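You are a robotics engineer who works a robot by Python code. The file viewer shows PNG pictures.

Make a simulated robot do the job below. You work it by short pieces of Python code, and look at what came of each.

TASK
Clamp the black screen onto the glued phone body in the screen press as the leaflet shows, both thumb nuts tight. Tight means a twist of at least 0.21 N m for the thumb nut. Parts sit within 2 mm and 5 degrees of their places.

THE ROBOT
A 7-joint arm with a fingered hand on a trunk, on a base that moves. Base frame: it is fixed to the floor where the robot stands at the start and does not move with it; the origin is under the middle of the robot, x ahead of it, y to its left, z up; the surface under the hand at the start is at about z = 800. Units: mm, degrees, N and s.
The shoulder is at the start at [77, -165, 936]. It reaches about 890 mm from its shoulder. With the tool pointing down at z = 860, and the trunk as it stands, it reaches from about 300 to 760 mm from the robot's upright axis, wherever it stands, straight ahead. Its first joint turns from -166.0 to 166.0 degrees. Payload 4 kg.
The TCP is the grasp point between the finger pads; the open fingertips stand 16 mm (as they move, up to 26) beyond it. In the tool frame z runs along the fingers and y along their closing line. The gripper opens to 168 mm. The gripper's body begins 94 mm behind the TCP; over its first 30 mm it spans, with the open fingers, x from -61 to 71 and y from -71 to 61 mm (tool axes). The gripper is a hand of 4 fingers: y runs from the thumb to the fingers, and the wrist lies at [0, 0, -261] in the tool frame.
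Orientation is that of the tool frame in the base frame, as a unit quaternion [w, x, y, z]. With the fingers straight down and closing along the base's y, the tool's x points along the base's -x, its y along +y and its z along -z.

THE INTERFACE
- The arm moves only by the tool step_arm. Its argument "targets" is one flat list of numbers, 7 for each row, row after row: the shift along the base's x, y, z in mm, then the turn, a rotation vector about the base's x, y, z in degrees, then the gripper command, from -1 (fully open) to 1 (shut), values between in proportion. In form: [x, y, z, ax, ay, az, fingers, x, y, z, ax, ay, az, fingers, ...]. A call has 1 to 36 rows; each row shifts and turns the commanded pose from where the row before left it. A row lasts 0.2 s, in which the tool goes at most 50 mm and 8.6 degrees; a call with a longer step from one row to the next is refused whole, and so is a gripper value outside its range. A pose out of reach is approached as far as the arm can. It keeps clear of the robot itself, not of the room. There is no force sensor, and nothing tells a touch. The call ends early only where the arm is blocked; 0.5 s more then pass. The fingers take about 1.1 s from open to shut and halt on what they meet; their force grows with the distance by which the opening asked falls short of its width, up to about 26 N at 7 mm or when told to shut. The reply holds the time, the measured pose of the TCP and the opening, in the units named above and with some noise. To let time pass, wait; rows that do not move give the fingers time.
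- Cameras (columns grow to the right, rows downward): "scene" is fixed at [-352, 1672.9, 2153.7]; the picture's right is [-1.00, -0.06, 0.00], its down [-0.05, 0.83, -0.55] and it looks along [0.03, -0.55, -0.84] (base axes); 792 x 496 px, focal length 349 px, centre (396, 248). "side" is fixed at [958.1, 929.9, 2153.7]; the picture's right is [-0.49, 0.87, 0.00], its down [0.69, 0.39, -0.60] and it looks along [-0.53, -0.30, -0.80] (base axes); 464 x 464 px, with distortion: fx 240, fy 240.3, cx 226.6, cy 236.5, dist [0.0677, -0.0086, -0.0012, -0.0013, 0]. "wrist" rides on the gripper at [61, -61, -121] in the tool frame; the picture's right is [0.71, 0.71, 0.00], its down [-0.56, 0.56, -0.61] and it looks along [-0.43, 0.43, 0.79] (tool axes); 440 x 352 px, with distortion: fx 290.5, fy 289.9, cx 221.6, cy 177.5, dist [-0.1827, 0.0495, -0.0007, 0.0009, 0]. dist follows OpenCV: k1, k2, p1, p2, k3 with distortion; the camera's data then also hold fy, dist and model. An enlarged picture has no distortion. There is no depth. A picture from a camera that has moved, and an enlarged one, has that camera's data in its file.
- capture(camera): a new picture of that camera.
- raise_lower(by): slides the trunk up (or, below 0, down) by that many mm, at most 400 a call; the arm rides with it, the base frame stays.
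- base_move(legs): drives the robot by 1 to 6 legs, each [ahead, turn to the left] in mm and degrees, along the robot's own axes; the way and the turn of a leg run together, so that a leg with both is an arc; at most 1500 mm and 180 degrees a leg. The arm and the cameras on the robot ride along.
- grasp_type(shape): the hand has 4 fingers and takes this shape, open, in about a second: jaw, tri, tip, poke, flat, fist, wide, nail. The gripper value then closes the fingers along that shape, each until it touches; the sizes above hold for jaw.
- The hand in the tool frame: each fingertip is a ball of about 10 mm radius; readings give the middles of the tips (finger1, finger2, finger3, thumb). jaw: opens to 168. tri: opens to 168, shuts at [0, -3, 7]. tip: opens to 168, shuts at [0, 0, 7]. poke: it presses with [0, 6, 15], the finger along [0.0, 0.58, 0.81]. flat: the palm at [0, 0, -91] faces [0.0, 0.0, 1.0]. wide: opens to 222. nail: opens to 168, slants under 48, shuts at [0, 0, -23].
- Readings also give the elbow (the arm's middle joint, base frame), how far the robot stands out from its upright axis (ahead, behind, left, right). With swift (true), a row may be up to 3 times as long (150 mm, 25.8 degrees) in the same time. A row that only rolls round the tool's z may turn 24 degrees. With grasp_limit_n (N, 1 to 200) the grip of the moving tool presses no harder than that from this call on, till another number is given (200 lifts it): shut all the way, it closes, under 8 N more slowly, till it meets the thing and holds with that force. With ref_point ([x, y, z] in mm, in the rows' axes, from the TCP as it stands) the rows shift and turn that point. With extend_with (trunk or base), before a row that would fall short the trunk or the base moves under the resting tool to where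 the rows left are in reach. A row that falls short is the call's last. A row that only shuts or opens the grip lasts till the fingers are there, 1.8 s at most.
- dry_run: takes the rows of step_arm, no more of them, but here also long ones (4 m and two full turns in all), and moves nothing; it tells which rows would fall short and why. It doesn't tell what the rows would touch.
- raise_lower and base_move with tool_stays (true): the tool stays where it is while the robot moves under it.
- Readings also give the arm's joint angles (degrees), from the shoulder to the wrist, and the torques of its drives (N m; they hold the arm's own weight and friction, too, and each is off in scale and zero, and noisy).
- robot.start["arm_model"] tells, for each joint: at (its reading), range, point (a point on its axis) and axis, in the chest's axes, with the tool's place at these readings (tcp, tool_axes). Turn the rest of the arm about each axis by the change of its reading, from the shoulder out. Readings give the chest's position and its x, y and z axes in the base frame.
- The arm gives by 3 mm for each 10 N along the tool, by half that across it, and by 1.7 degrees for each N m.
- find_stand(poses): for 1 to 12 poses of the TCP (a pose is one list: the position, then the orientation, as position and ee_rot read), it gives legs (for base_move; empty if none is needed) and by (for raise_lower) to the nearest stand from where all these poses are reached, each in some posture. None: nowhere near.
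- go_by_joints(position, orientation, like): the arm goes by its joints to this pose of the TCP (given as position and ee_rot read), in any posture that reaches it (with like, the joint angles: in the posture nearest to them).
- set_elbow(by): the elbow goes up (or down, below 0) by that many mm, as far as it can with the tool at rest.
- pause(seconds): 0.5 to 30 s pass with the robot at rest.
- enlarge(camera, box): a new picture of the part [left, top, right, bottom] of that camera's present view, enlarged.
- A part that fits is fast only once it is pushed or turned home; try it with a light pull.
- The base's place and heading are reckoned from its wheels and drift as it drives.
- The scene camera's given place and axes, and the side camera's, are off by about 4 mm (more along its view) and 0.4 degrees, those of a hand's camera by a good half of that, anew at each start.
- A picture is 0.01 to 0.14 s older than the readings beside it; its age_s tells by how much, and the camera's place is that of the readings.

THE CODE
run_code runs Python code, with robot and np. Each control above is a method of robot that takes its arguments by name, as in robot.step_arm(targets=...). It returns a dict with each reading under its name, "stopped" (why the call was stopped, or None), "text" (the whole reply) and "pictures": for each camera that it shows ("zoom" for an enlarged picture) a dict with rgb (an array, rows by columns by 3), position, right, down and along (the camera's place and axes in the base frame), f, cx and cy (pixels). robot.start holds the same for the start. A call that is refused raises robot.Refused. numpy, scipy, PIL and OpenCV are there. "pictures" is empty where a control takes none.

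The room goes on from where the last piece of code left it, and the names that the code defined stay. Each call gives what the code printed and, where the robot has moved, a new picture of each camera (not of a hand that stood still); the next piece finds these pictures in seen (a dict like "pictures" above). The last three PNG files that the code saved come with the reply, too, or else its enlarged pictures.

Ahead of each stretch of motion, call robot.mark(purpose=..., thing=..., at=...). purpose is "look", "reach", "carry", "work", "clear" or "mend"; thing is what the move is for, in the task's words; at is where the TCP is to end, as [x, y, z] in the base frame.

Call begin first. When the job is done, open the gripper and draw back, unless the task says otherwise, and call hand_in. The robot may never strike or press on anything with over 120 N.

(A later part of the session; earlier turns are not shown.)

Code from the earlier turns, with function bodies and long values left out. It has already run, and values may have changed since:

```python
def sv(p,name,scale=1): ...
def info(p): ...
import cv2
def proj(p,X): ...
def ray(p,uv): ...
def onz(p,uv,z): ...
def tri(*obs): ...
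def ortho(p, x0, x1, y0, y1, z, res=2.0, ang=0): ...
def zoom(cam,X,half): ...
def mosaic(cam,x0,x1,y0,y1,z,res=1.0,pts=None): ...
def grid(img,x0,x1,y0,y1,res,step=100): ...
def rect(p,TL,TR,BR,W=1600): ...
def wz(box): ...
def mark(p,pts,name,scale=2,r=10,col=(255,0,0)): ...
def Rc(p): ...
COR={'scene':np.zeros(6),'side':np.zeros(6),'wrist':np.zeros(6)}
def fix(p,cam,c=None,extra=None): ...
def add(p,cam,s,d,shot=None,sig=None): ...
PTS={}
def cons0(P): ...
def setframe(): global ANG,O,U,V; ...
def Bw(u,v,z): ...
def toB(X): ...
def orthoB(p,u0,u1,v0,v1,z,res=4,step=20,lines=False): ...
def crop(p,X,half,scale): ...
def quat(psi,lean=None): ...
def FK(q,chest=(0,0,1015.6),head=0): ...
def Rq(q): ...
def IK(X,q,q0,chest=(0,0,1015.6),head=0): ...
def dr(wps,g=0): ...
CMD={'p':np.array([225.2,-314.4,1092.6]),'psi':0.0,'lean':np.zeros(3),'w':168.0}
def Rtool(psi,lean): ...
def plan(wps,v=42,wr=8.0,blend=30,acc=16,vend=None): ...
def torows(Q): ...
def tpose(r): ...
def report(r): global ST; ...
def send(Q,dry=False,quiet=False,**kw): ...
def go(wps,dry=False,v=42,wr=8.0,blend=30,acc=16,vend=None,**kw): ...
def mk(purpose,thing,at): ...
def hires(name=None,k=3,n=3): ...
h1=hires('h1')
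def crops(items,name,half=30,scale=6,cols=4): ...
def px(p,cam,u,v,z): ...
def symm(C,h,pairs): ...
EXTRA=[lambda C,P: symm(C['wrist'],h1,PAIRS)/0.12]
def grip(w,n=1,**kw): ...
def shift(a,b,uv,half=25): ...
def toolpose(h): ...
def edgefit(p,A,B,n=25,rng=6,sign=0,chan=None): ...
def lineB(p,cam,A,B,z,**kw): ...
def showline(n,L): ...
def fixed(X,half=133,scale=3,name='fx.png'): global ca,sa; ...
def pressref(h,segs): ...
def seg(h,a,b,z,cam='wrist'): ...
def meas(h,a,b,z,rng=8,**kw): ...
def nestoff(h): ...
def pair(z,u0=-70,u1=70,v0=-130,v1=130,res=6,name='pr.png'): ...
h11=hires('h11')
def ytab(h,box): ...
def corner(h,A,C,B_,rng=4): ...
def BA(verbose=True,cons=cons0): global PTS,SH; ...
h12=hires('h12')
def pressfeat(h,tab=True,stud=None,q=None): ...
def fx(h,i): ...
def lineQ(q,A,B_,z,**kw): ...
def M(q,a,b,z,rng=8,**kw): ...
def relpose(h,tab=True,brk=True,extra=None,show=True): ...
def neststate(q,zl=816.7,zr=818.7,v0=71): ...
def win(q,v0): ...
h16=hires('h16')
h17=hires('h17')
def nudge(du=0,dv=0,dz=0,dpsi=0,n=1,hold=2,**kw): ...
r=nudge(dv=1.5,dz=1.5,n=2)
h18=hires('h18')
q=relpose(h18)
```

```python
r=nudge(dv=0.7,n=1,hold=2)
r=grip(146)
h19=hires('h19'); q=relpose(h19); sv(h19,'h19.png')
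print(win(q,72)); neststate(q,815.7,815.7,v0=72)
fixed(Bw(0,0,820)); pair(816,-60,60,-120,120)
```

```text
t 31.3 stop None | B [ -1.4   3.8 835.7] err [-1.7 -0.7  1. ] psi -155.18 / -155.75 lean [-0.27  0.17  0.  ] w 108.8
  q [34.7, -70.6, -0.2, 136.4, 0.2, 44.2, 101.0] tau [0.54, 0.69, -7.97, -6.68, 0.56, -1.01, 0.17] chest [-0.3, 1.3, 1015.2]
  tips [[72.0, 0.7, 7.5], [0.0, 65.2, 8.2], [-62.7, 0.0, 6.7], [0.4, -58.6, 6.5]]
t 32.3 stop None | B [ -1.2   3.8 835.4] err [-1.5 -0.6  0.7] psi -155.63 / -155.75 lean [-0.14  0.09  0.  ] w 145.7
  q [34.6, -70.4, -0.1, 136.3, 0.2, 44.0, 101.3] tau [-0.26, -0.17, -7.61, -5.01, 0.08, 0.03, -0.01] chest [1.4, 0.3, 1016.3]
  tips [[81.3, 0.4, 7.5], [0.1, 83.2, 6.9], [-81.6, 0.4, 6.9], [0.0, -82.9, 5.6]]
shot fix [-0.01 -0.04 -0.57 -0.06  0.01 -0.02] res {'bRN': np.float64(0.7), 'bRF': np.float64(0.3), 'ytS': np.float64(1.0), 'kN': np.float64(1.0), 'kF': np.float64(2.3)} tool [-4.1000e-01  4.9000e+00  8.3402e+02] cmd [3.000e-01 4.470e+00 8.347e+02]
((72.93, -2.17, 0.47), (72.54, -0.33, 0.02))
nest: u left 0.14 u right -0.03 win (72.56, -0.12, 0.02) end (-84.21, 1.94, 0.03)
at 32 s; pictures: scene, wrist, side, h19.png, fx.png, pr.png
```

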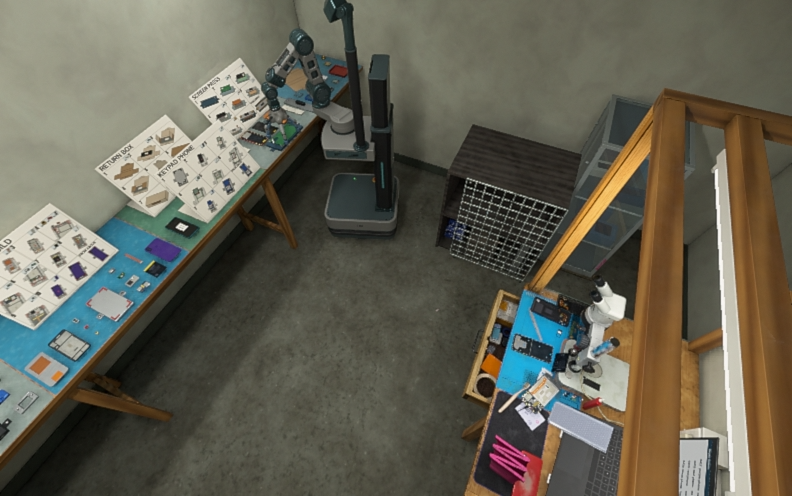

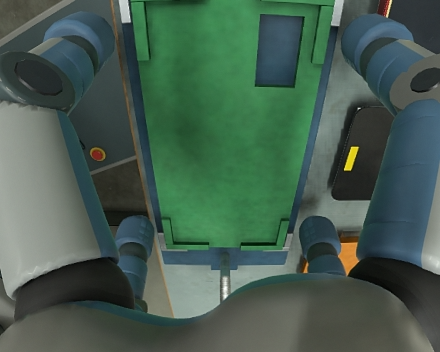

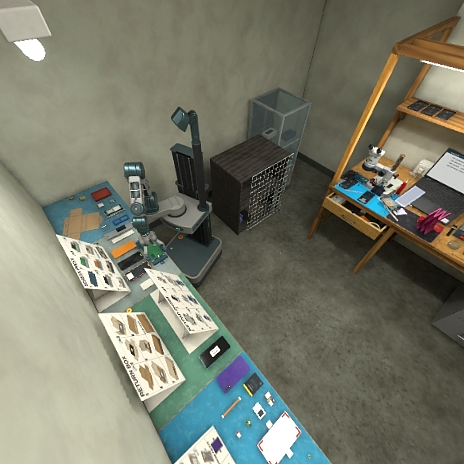

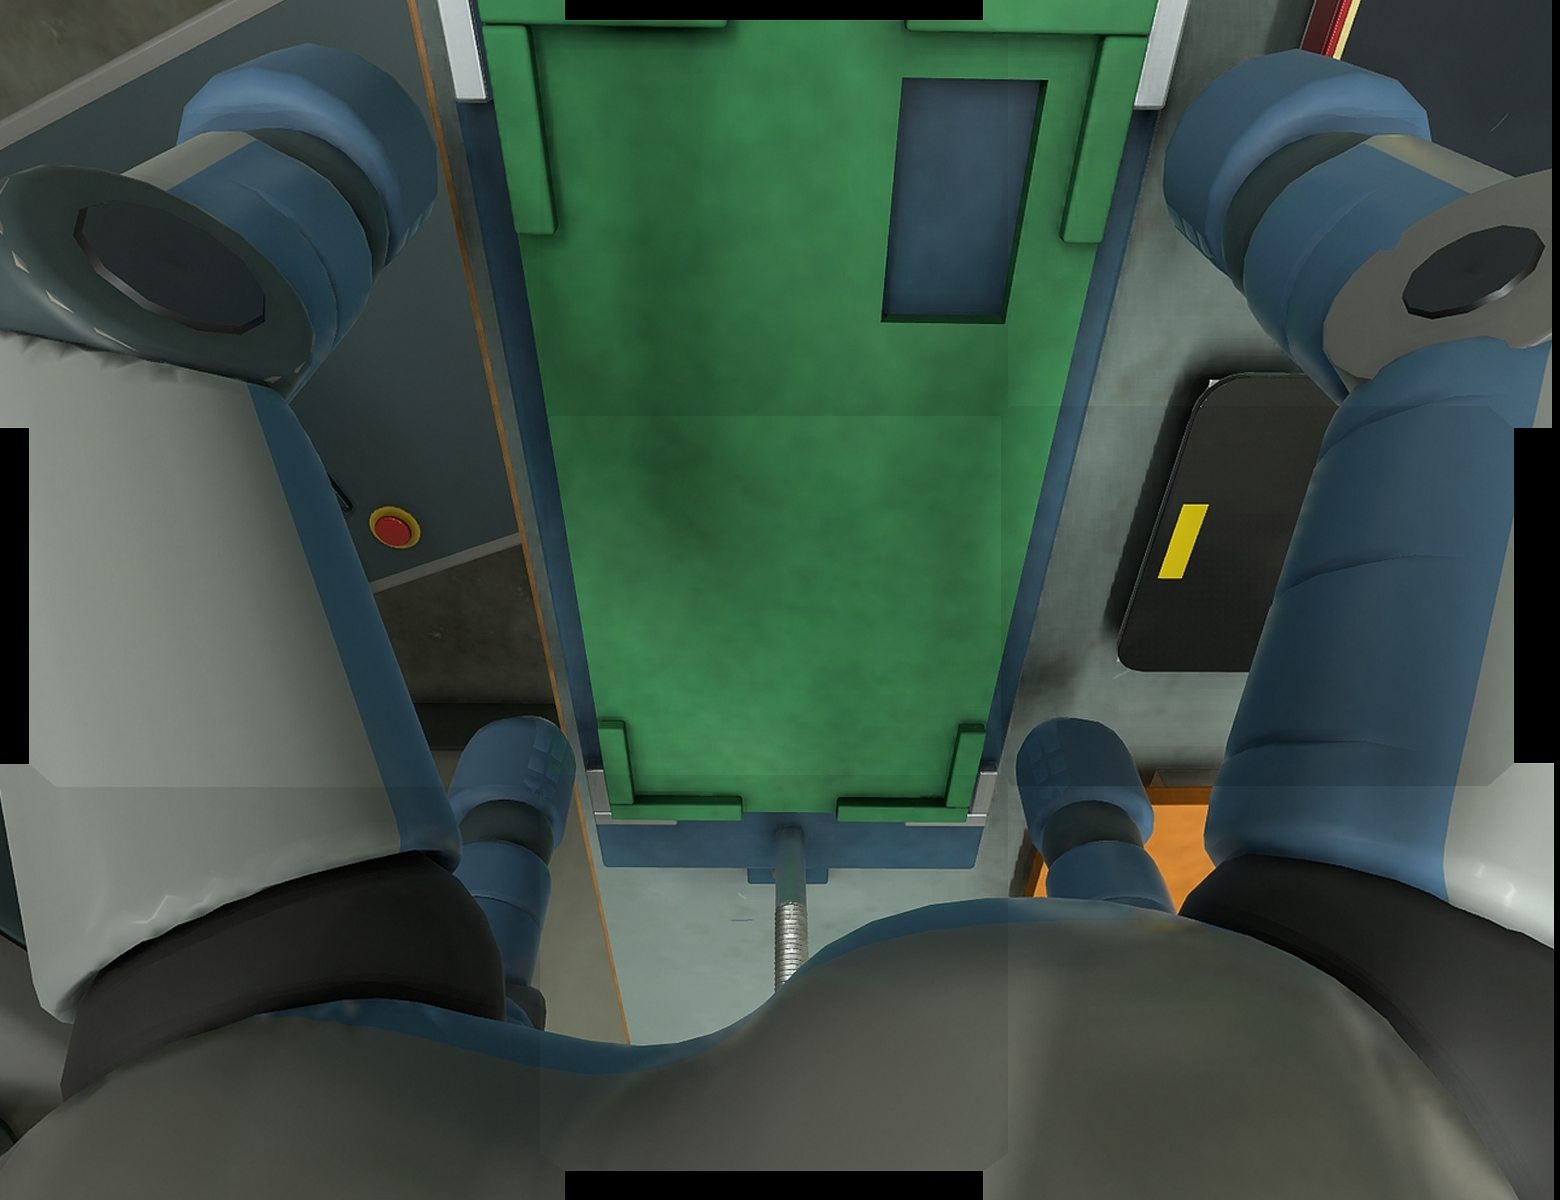

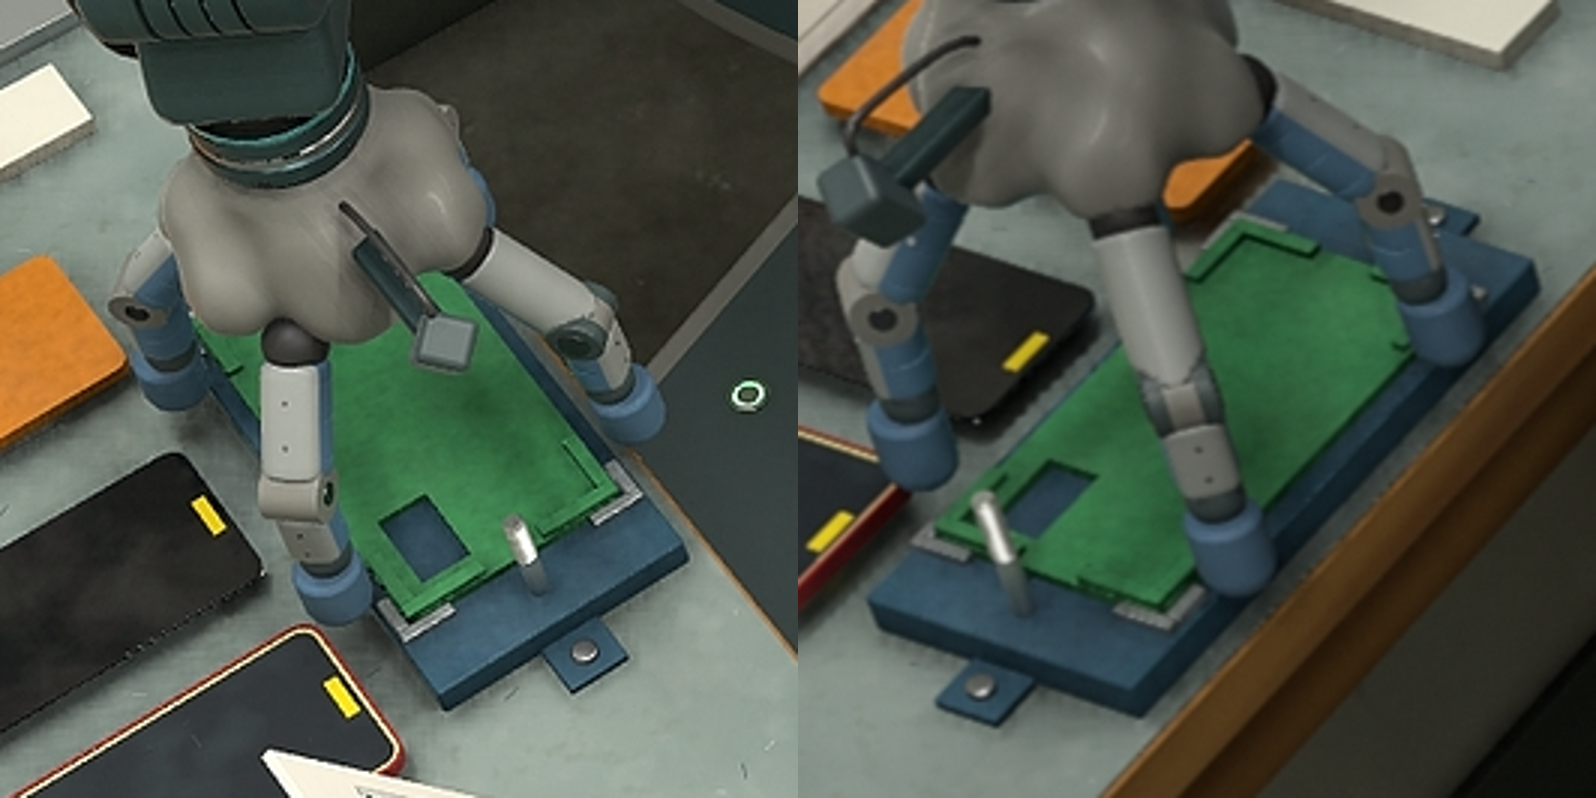

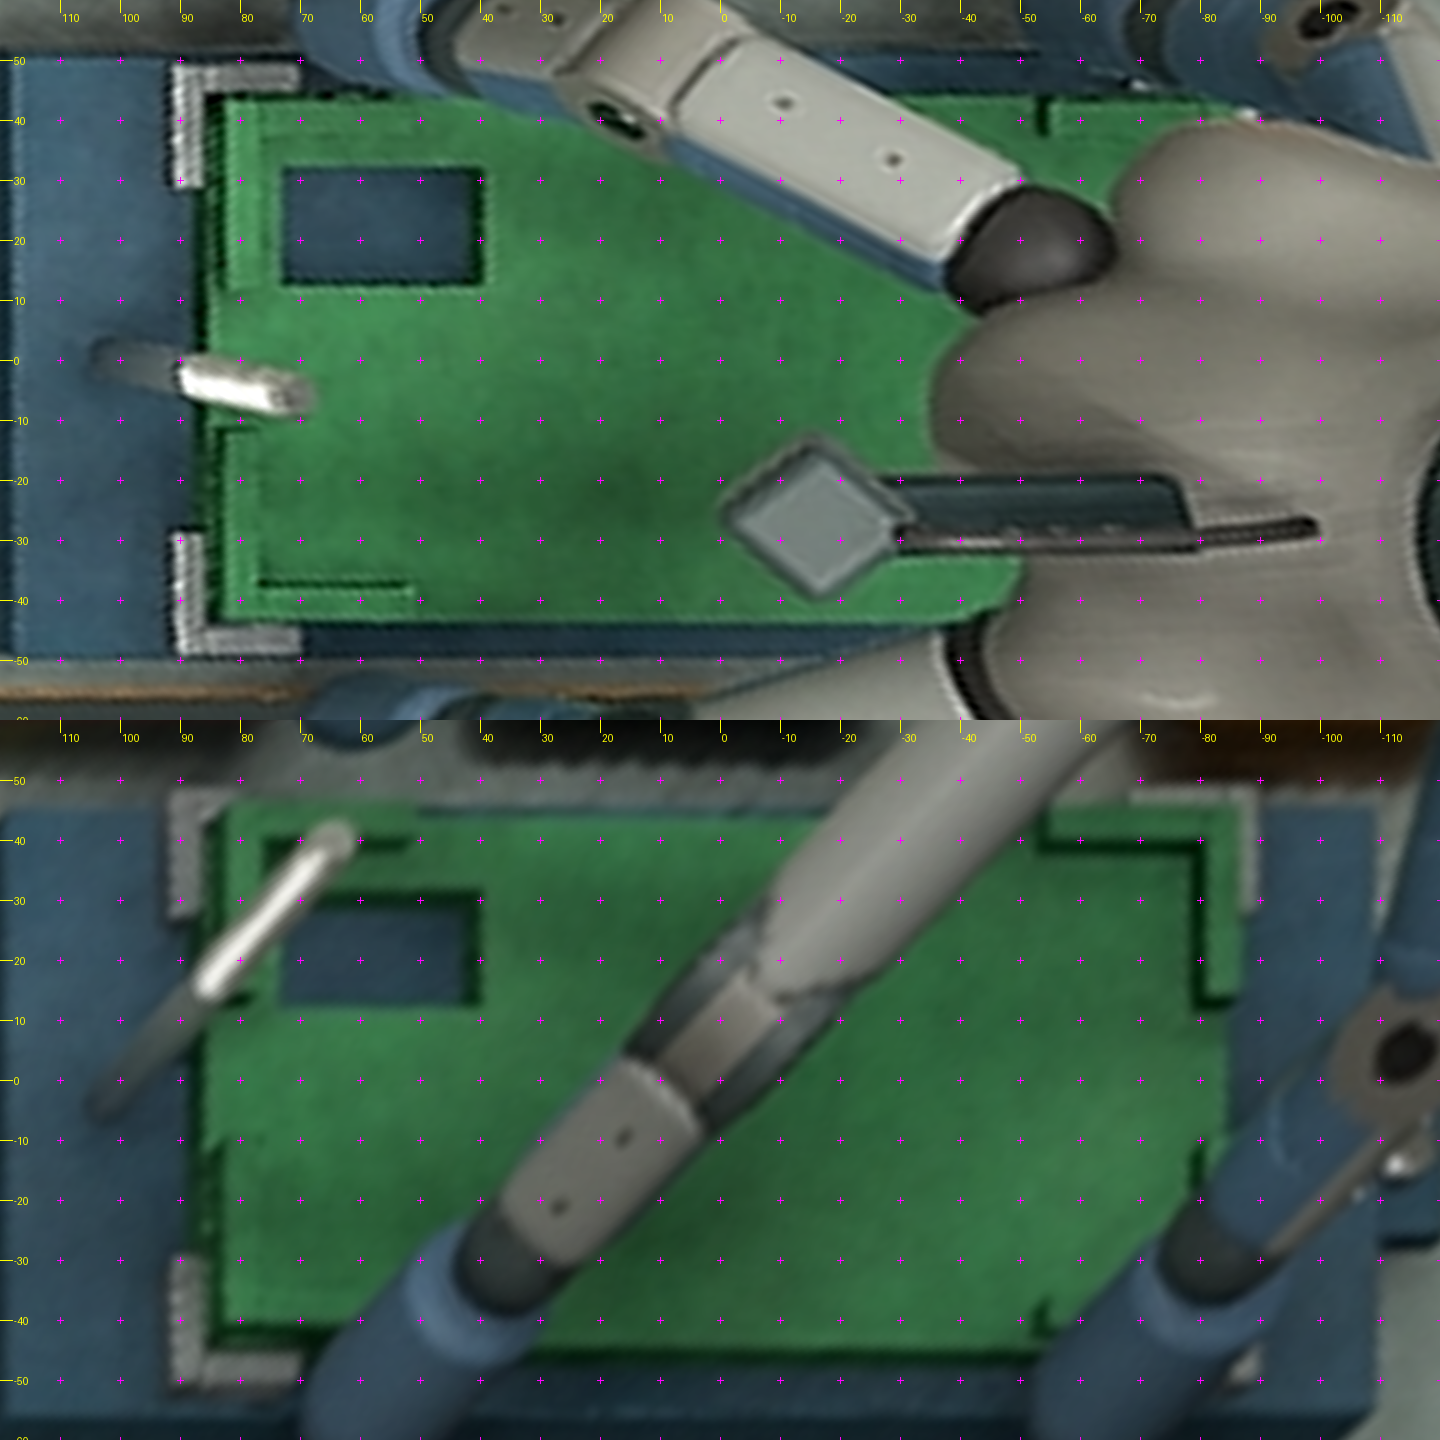

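```python
q=h19['q']
orthoB(q,-55,55,-100,95,818.4,8,10).save('o1.png')
for nm,a,b in [('in near L',(-38,57),(-38,75)),('in far L',(38,57),(38,75)),('in near R',(-38,-57),(-38,-75)),('in far R',(38,-57),(38,-75)),('in end L1',(-33,79),(-28,79)),('in end L2',(28,79),(34,79)),('in end R1',(-34,-78.3),(-15,-78.3)),('in end R2',(15,-78.3),(34,-78.3)),('out end R',(15,-84.3),(38,-84.3))]:
    print(nm,M(q,a,b,818.4,4))
q=fx(h11,11)
for z in (814.0,815.0):
    print(z,'body sides',M(q,(100,57.5),(200,57.5),z,5,chan=(1,-1,0),sign=1),M(q,(100,57.5),(200,57.5),z,5,chan=(1,-1,0),sign=-1),M(q,(100,132.4),(200,132.4),z,5,chan=(1,-1,0),sign=1),M(q,(100,132.4),(200,132.4),z,5,chan=(1,-1,0),sign=-1),'far end',M(q,(226,72),(226,118),z,4,chan=(1,-1,0),sign=1),M(q,(226,72),(226,118),z,4,chan=(1,-1,0),sign=-1))
q=fx(h12,12); orthoB(q,55,110,45,90,814.3,16,5).save('o2.png')
q=fx(h1,1); orthoB(q,190,235,105,145,814.3,16,5).save('o3.png')
```

```text
in near L (-37.51, -0.17, 0.02)
in far L (37.7, 0.33, 0.02)
in near R (-37.61, 0.02, 0.03)
in far R (37.3, 0.03, 0.02)
in end L1 (78.74, 1.11, 0.01)
in end L2 (78.73, 0.28, 0.1)
in end R1 (-78.33, 0.42, 0.03)
in end R2 (-78.57, 0.17, 0.02)
out end R (-84.97, -5.1, 0.34)
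814.0 body sides (57.19, 0.12, 0.34) (58.36, 0.13, 0.03) (132.2, 0.0, 0.02) (131.77, -0.86, 0.44) far end (227.17, -0.26, 0.2) (225.18, -0.0, 0.0)
815.0 body sides (57.31, 0.01, 0.44) (58.41, 0.16, 0.02) (131.93, 0.0, 0.02) (132.98, 0.0, 0.23) far end (226.56, -0.26, 0.31) (224.64, -0.0, 0.0)
at 32 s; pictures: o1.png, o2.png, o3.png
```

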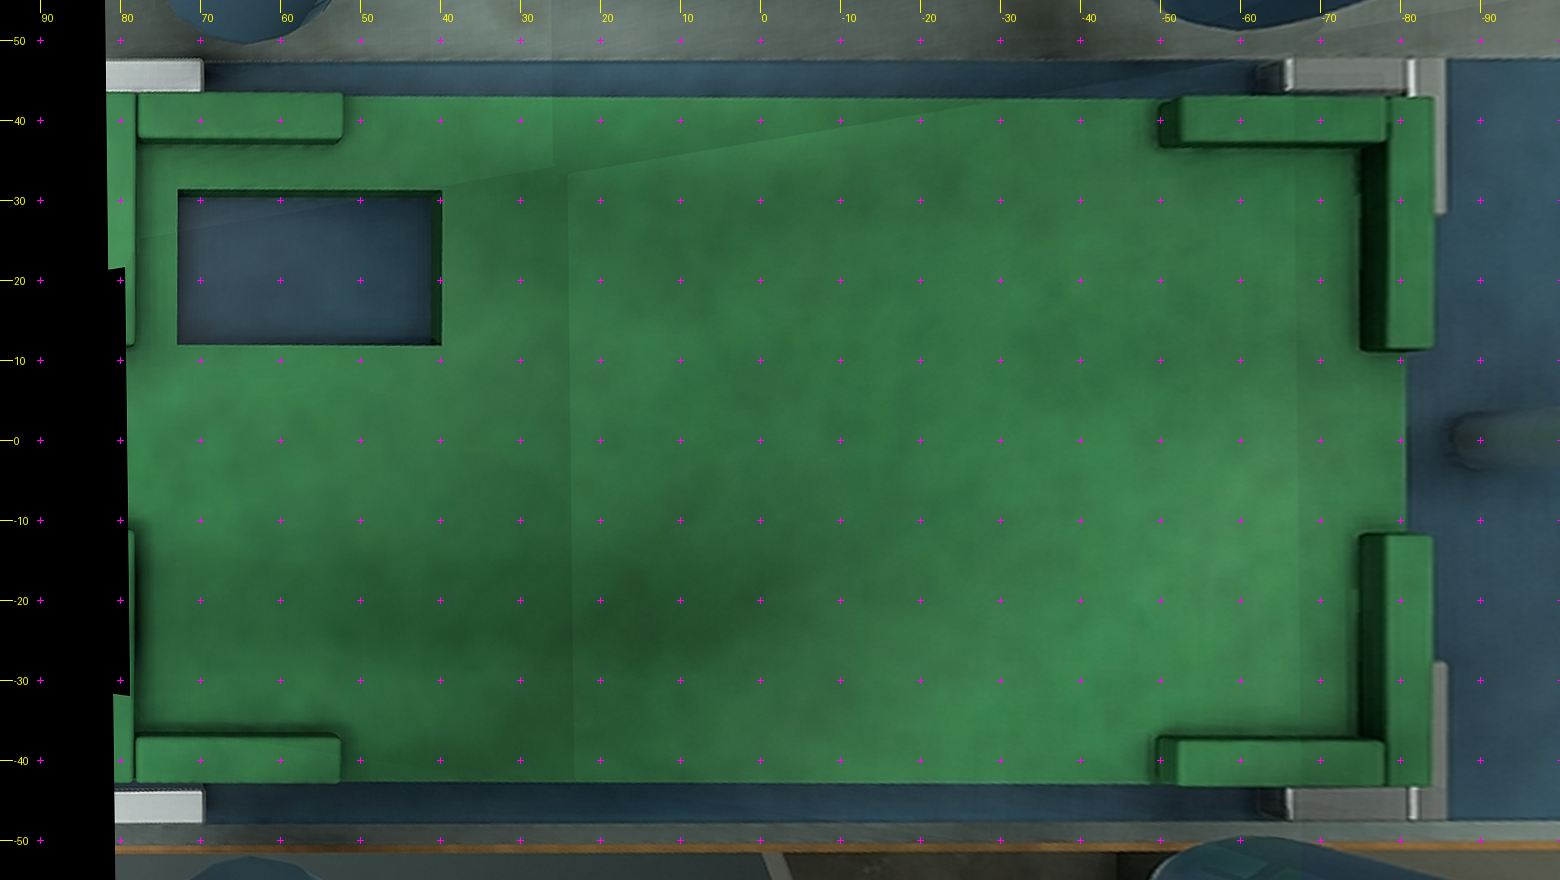

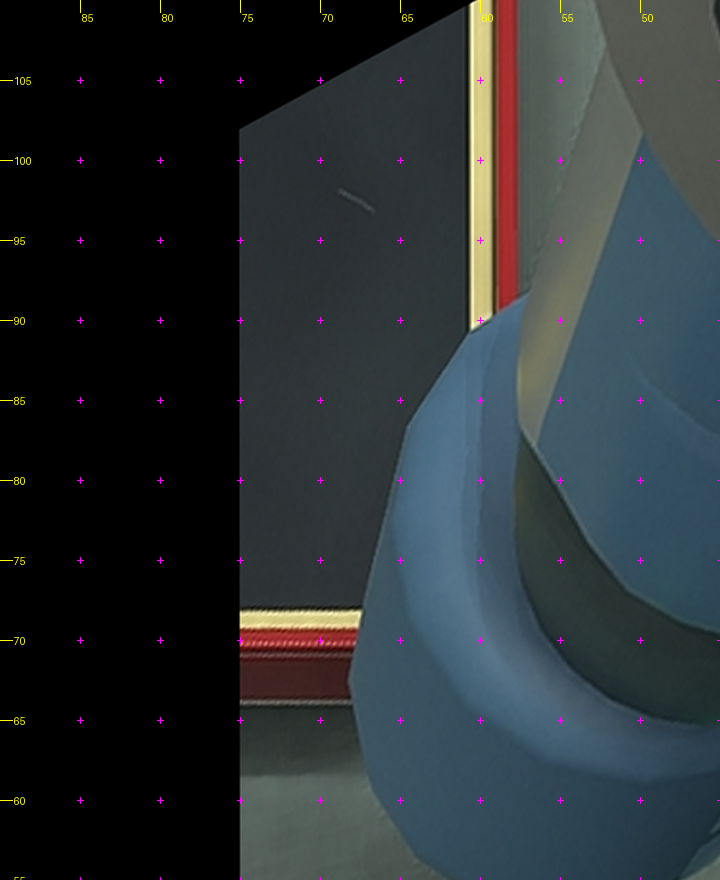

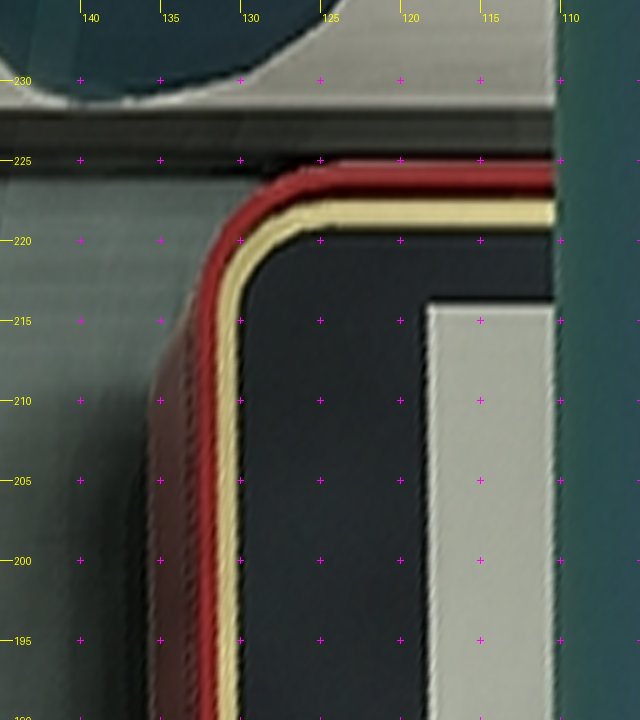

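```python
PICK=ANG-45; PLACE=PICK-90
G=Bw(147.4,94.9,822.3)
mk('reach','phone body',G)
c=toB(CMD['p'])
wps=[dict(p=Bw(c[0],c[1],889),blend=14),dict(p=Bw(140,90,886),psi=PICK,w=124,blend=25),dict(p=G+[0,0,22],blend=6),dict(p=G)]
r=go(wps,v=40,acc=10,vend=5)
h20=hires('h20'); sv(h20,'h20.png'); fixed(Bw(40,30,820))
```

```text
t 36.4 stop None | B [147.7  95.9 822.7] err [0.3 1.  0.4] psi -66.33 / -66.41 lean [0.16 0.03 0.  ] w 125.8
  q [32.0, -56.8, 30.0, 96.4, -0.1, 53.5, 1.3] tau [0.37, -0.37, -14.3, -5.45, 0.09, 0.06, 0.0] chest [-0.8, -0.3, 1015.0]
  tips [[73.1, -0.7, 7.4], [-0.2, 71.6, 7.5], [-72.2, -0.3, 7.3], [0.2, -71.8, 7.1]]
at 36 s; pictures: scene, wrist, side, h20.png, fx.png
```

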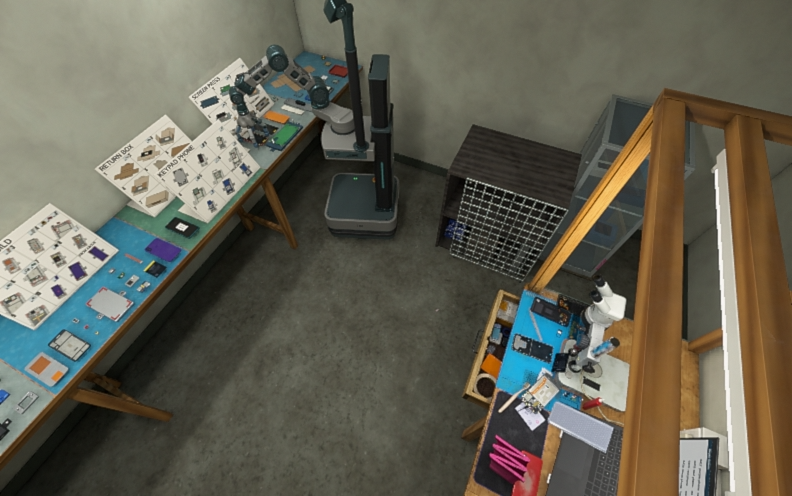

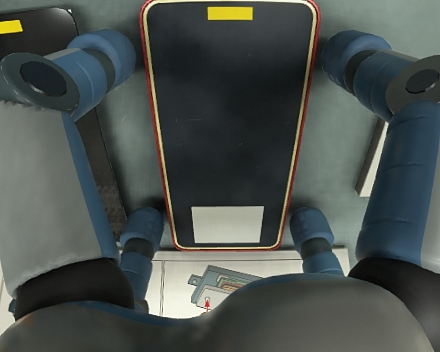

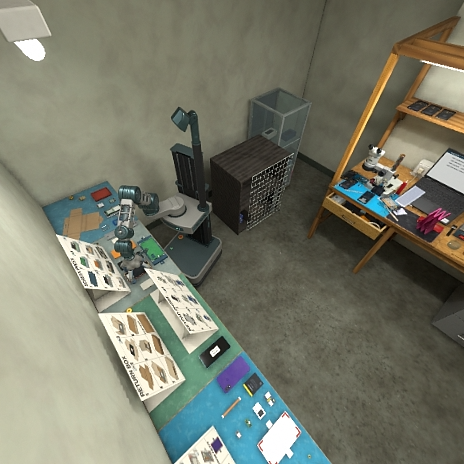

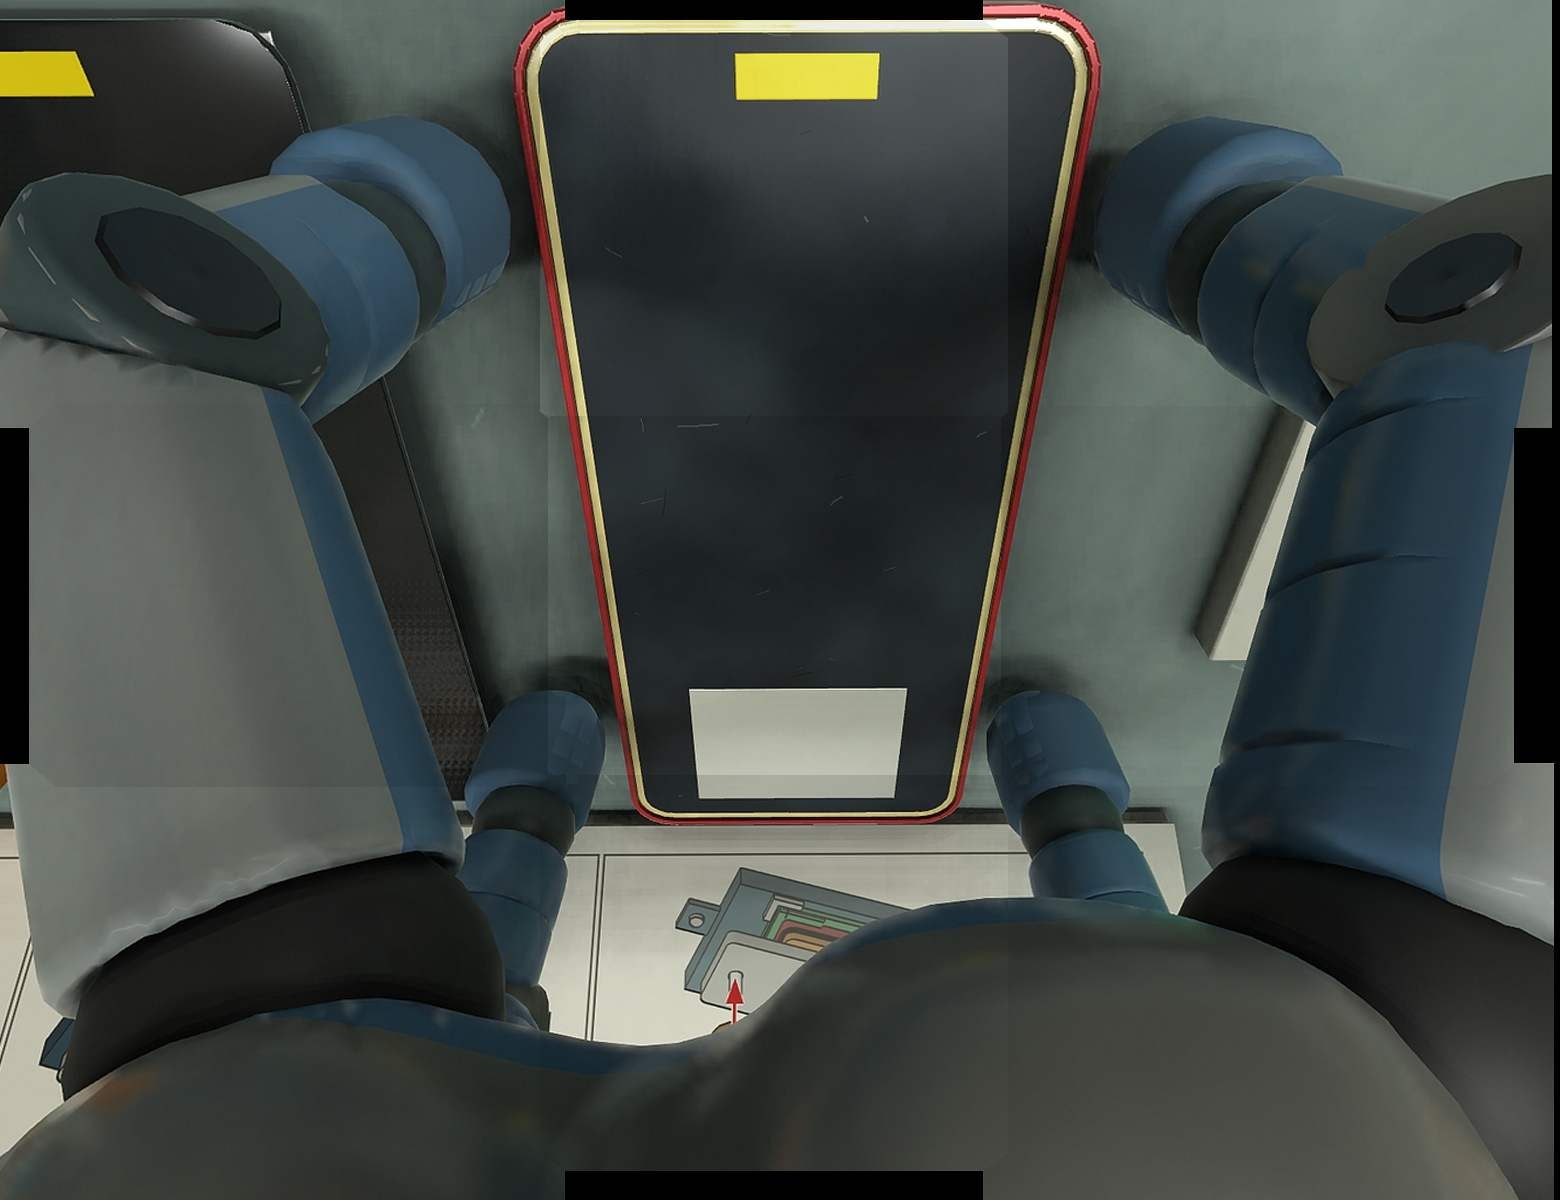

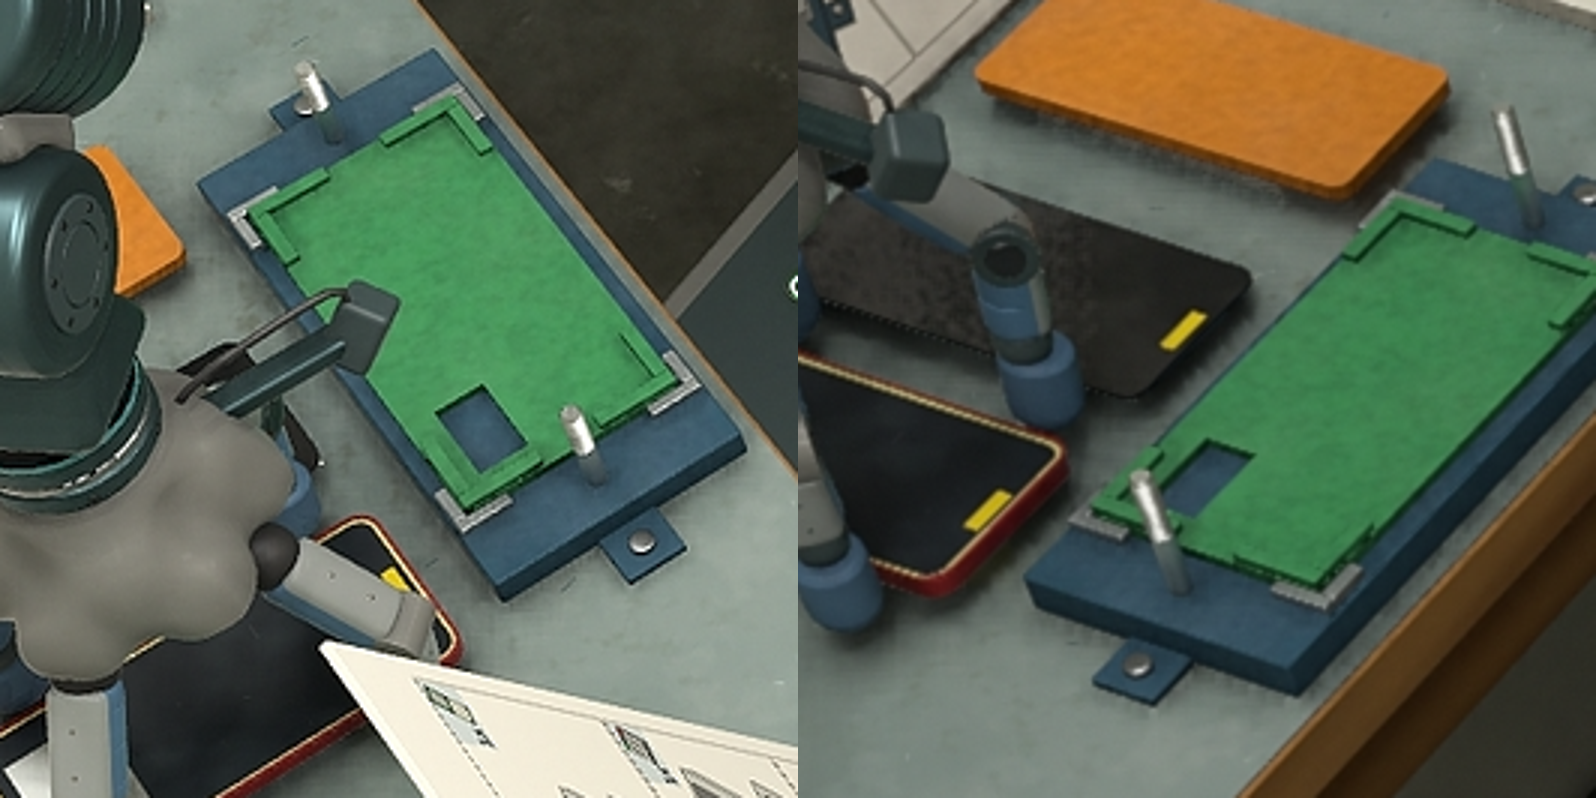

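```python
def quad(h,C,rng=5):
    C=np.array(C,float); Ls=[]
    for i in range(4):
        A,B_=C[i],C[(i+1)%4]; P=edgefit(h,A+(B_-A)*.12,A+(B_-A)*.88,n=21,rng=rng)
        vx,vy,x0,y0=cv2.fitLine(P.astype(np.float32),cv2.DIST_HUBER,0,.01,.01).ravel(); Ls.append((np.array([x0,y0],float),np.array([vx,vy],float)))
    out=[]
    for i in range(4):
        a,b=Ls[i-1],Ls[i]; t=np.linalg.solve(np.array([a[1],-b[1]]).T,b[0]-a[0]); out.append(a[0]+t[0]*a[1])
    return np.array(out)
SQ0=[(689,688.5),(907,688),(895,797.5),(699,798)]; TB0=[(735,53.5),(879.5,53),(877,99),(737,99.5)]
sq=quad(h20,SQ0); tb=quad(h20,TB0); print(sq.round(1),tb.round(1))
add(h20,'wrist',1,dict(sq1=sq[0],sq2=sq[1],sq3=sq[2],sq4=sq[3],ytB=tb.mean(0),**{f'tb{i}':tb[i] for i in range(4)}),shot=20,sig=0.6)
tb11=quad(h11,[(744.5,26),(868,26),(866,66),(746,66)],3); add(h11,'wrist',1,{f'tb{i}':tb11[i] for i in range(4)},shot=11,sig=0.6)
EXTRA.append(lambda C,P: np.array([P[k][2]-P['ytB'][2] for k in ['tb0','tb1','tb2','tb3','sq1','sq2','sq3','sq4']])/0.1)
BA(False); setframe(); print(O,ANG,COR['wrist'].round(2),SH[20].round(2))
q=fx(h20,20); zt=PTS['ytB'][2]; print('z',zt)
for zr in (814.0,814.5,815):
    a=M(q,(105,57.7),(190,57.7),zr,4,chan=(1,-1,0),sign=1),M(q,(105,57.7),(190,57.7),zr,4,chan=(1,-1,0),sign=-1); b=M(q,(105,132),(190,132),zr,4,chan=(1,-1,0),sign=1),M(q,(105,132),(190,132),zr,4,chan=(1,-1,0),sign=-1)
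    print(zr,a,b)
orthoB(q,62,232,50,140,814.3,8,10).save('o1.png')
print([toB(onz(q,uv,zt)).round(2) for uv in np.r_[sq,tb]]); print('tool',toB(toolpose(h20)[0]+SH[20][:3]))
r=grip(0,grasp_limit_n=10)
h21=hires('h21')
mk('carry','phone body',Bw(0,0,840))
r=go([dict(p=CMD['p']+[0,0,18])],v=12,acc=5,vend=8)
h22=hires('h22'); sv(h22,'h22.png')
for h in (h21,h22): print((np.r_[quad(h,SQ0,9),quad(h,TB0,9)]-np.r_[sq,tb]).round(1).tolist())
```

```text
[[688.7 689.4]
 [907.3 687.8]
 [894.2 797.8]
 [699.3 798.2]] [[735.2  53.2]
 [879.5  53.1]
 [877.   98.9]
 [736.4  99.9]]
[405.57672303  51.78006301   0.        ] -21.415777501090016 [-3.24 -0.97  3.61  0.1   0.02  0.15] [-0.04  0.01  0.88  0.   -0.01 -0.01]
z 812.8319216314793
814.0 ((57.4, 0.02, 0.25), (58.34, 0.12, 0.01)) ((132.15, 0.05, 0.02), (131.34, -0.13, 0.01))
814.5 ((57.53, -0.11, 0.28), (58.35, 0.15, 0.0)) ((131.98, 0.03, 0.02), (132.1, -1.24, 0.39))
815 ((57.64, -0.24, 0.32), (58.35, 0.15, 0.0)) ((131.82, 0.04, 0.02), (132.58, 0.07, 0.06))
[array([183.45,  73.38, 812.83]), array([183.26, 117.28, 812.83]), array([217.21, 117.33, 812.83]), array([217.1 ,  73.55, 812.83]), array([ 74.79,  86.26, 812.83]), array([ 74.81, 104.2 , 812.83]), array([ 79.78, 104.22, 812.83]), array([ 79.86,  86.25, 812.83])]
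tool [146.28819028  94.89558035 821.23093517]
t 37.7 stop None | B [147.8  95.8 822.9] err [0.4 0.9 0.6] psi -66.33 / -66.41 lean [0.16 0.03 0.  ] w 106.4
  q [32.0, -56.8, 30.0, 96.4, -0.2, 53.5, 1.3] tau [0.12, 0.01, -14.12, -5.65, 0.04, 0.13, -0.04] chest [-0.7, -0.2, 1015.0]
  tips [[63.3, 0.6, 6.8], [-0.3, 63.3, 7.0], [-61.0, -0.1, 7.1], [0.0, -62.4, 7.5]]
t 38.8 stop None | B [146.3  94.7 840.5] err [-1.2 -0.3  0.2] psi -66.33 / -66.41 lean [ 0.1  -0.06  0.  ] w 68.7
  q [31.6, -56.3, 27.9, 95.7, -0.2, 56.2, 1.2] tau [-0.27, -0.1, -13.75, -5.97, 0.03, 0.05, -0.03] chest [-0.7, -0.2, 1015.0]
  tips [[37.6, -0.2, 4.2], [0.1, 36.3, 3.5], [-37.0, 0.2, 4.3], [-0.9, -39.5, 3.7]]
[[0.1, -1.2], [0.1, 0.2], [-0.7, 0.1], [-0.6, -0.1], [4.3, -0.0], [4.0, -0.0], [4.0, 0.2], [3.8, -0.9]]
[[7.6, -2.8], [-10.5, -3.2], [11.3, -0.6], [-8.2, -1.3], [9.8, -8.4], [-4.1, -9.1], [2.3, 8.9], [-5.2, -8.2]]
at 40 s; pictures: scene, wrist, side, o1.png, h22.png
```

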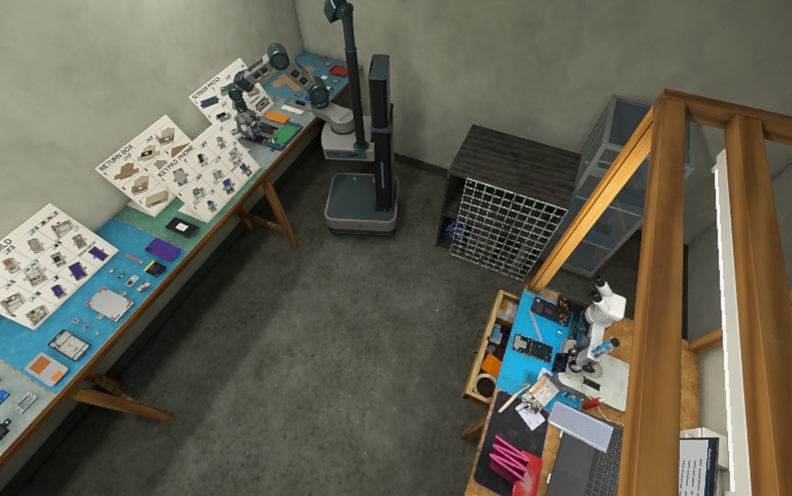

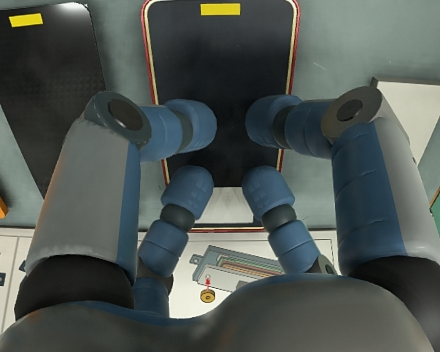

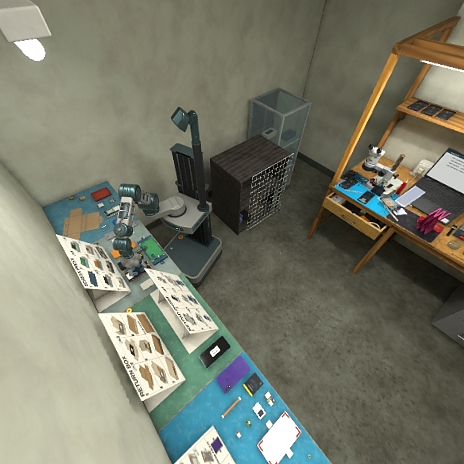

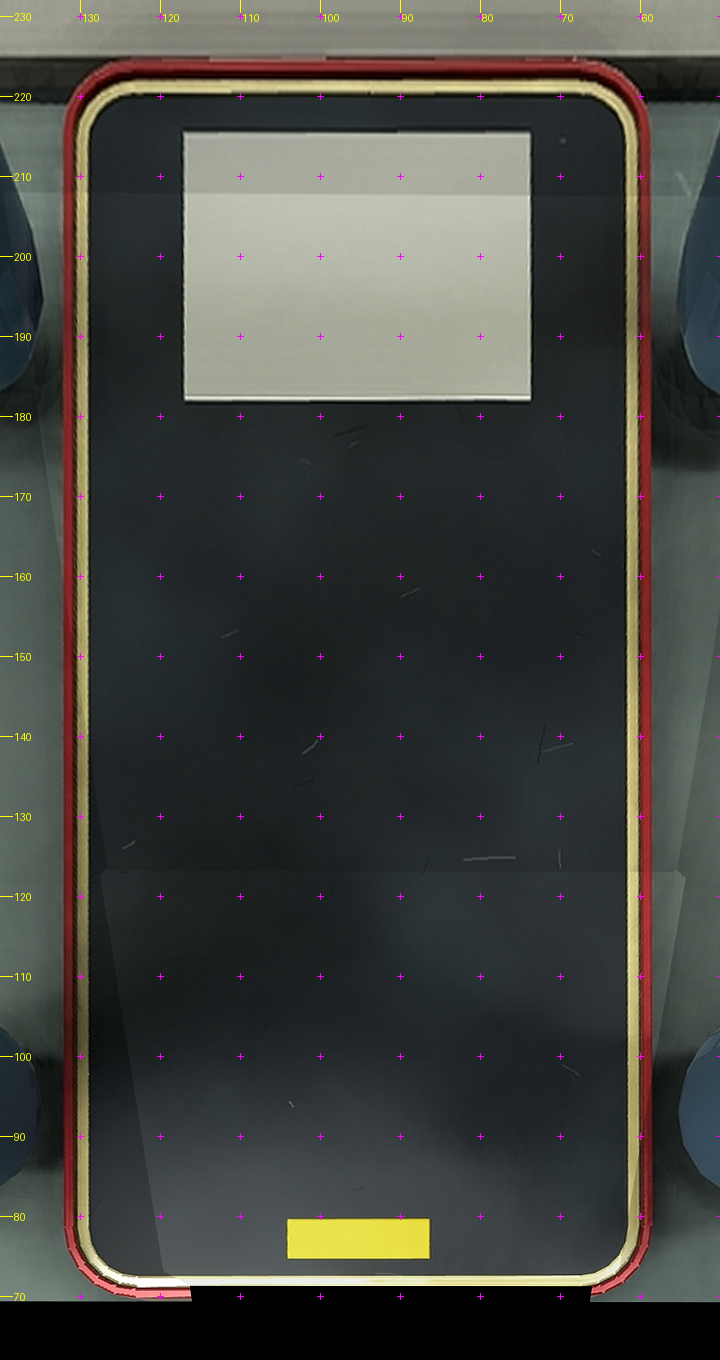

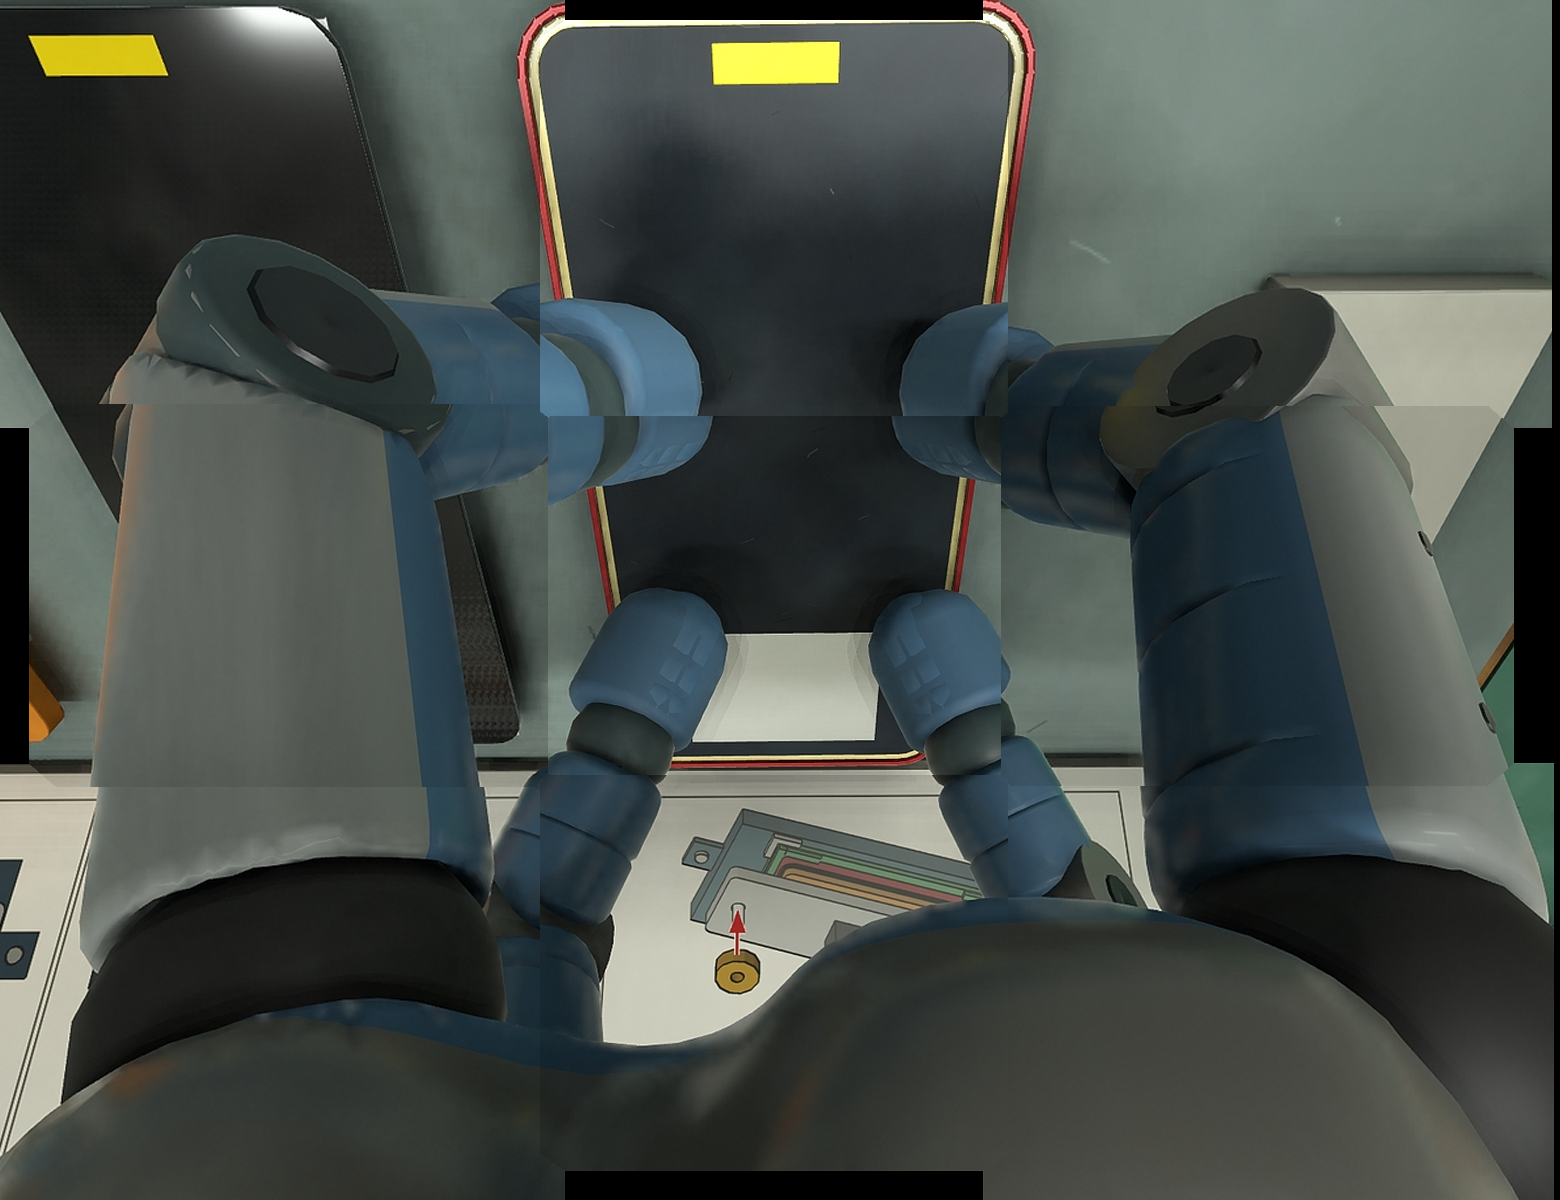

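```python
sv(h21,'h21.png')
r=robot.pause(seconds=0.5); report(r)
h23=hires('h23'); sv(h23,'h23.png'); fixed(Bw(147,95,820))
```

```text
t 41.6 stop None | B [146.5  95.8 840.6] err [-0.9  0.9  0.3] psi -66.33 / -66.41 lean [0.16 0.03 0.  ] w 0.0
  q [31.6, -56.3, 27.9, 95.6, -0.2, 56.4, 1.2] tau [0.06, -0.09, -13.83, -5.96, 0.03, 0.11, -0.03] chest [-0.8, -0.3, 1015.0]
  tips [[13.1, 0.2, 7.8], [0.2, 9.9, 7.5], [-13.1, 0.8, 8.3], [-0.5, -7.6, 7.9]]
at 42 s; pictures: scene, wrist, side, h21.png, h23.png, fx.png
```

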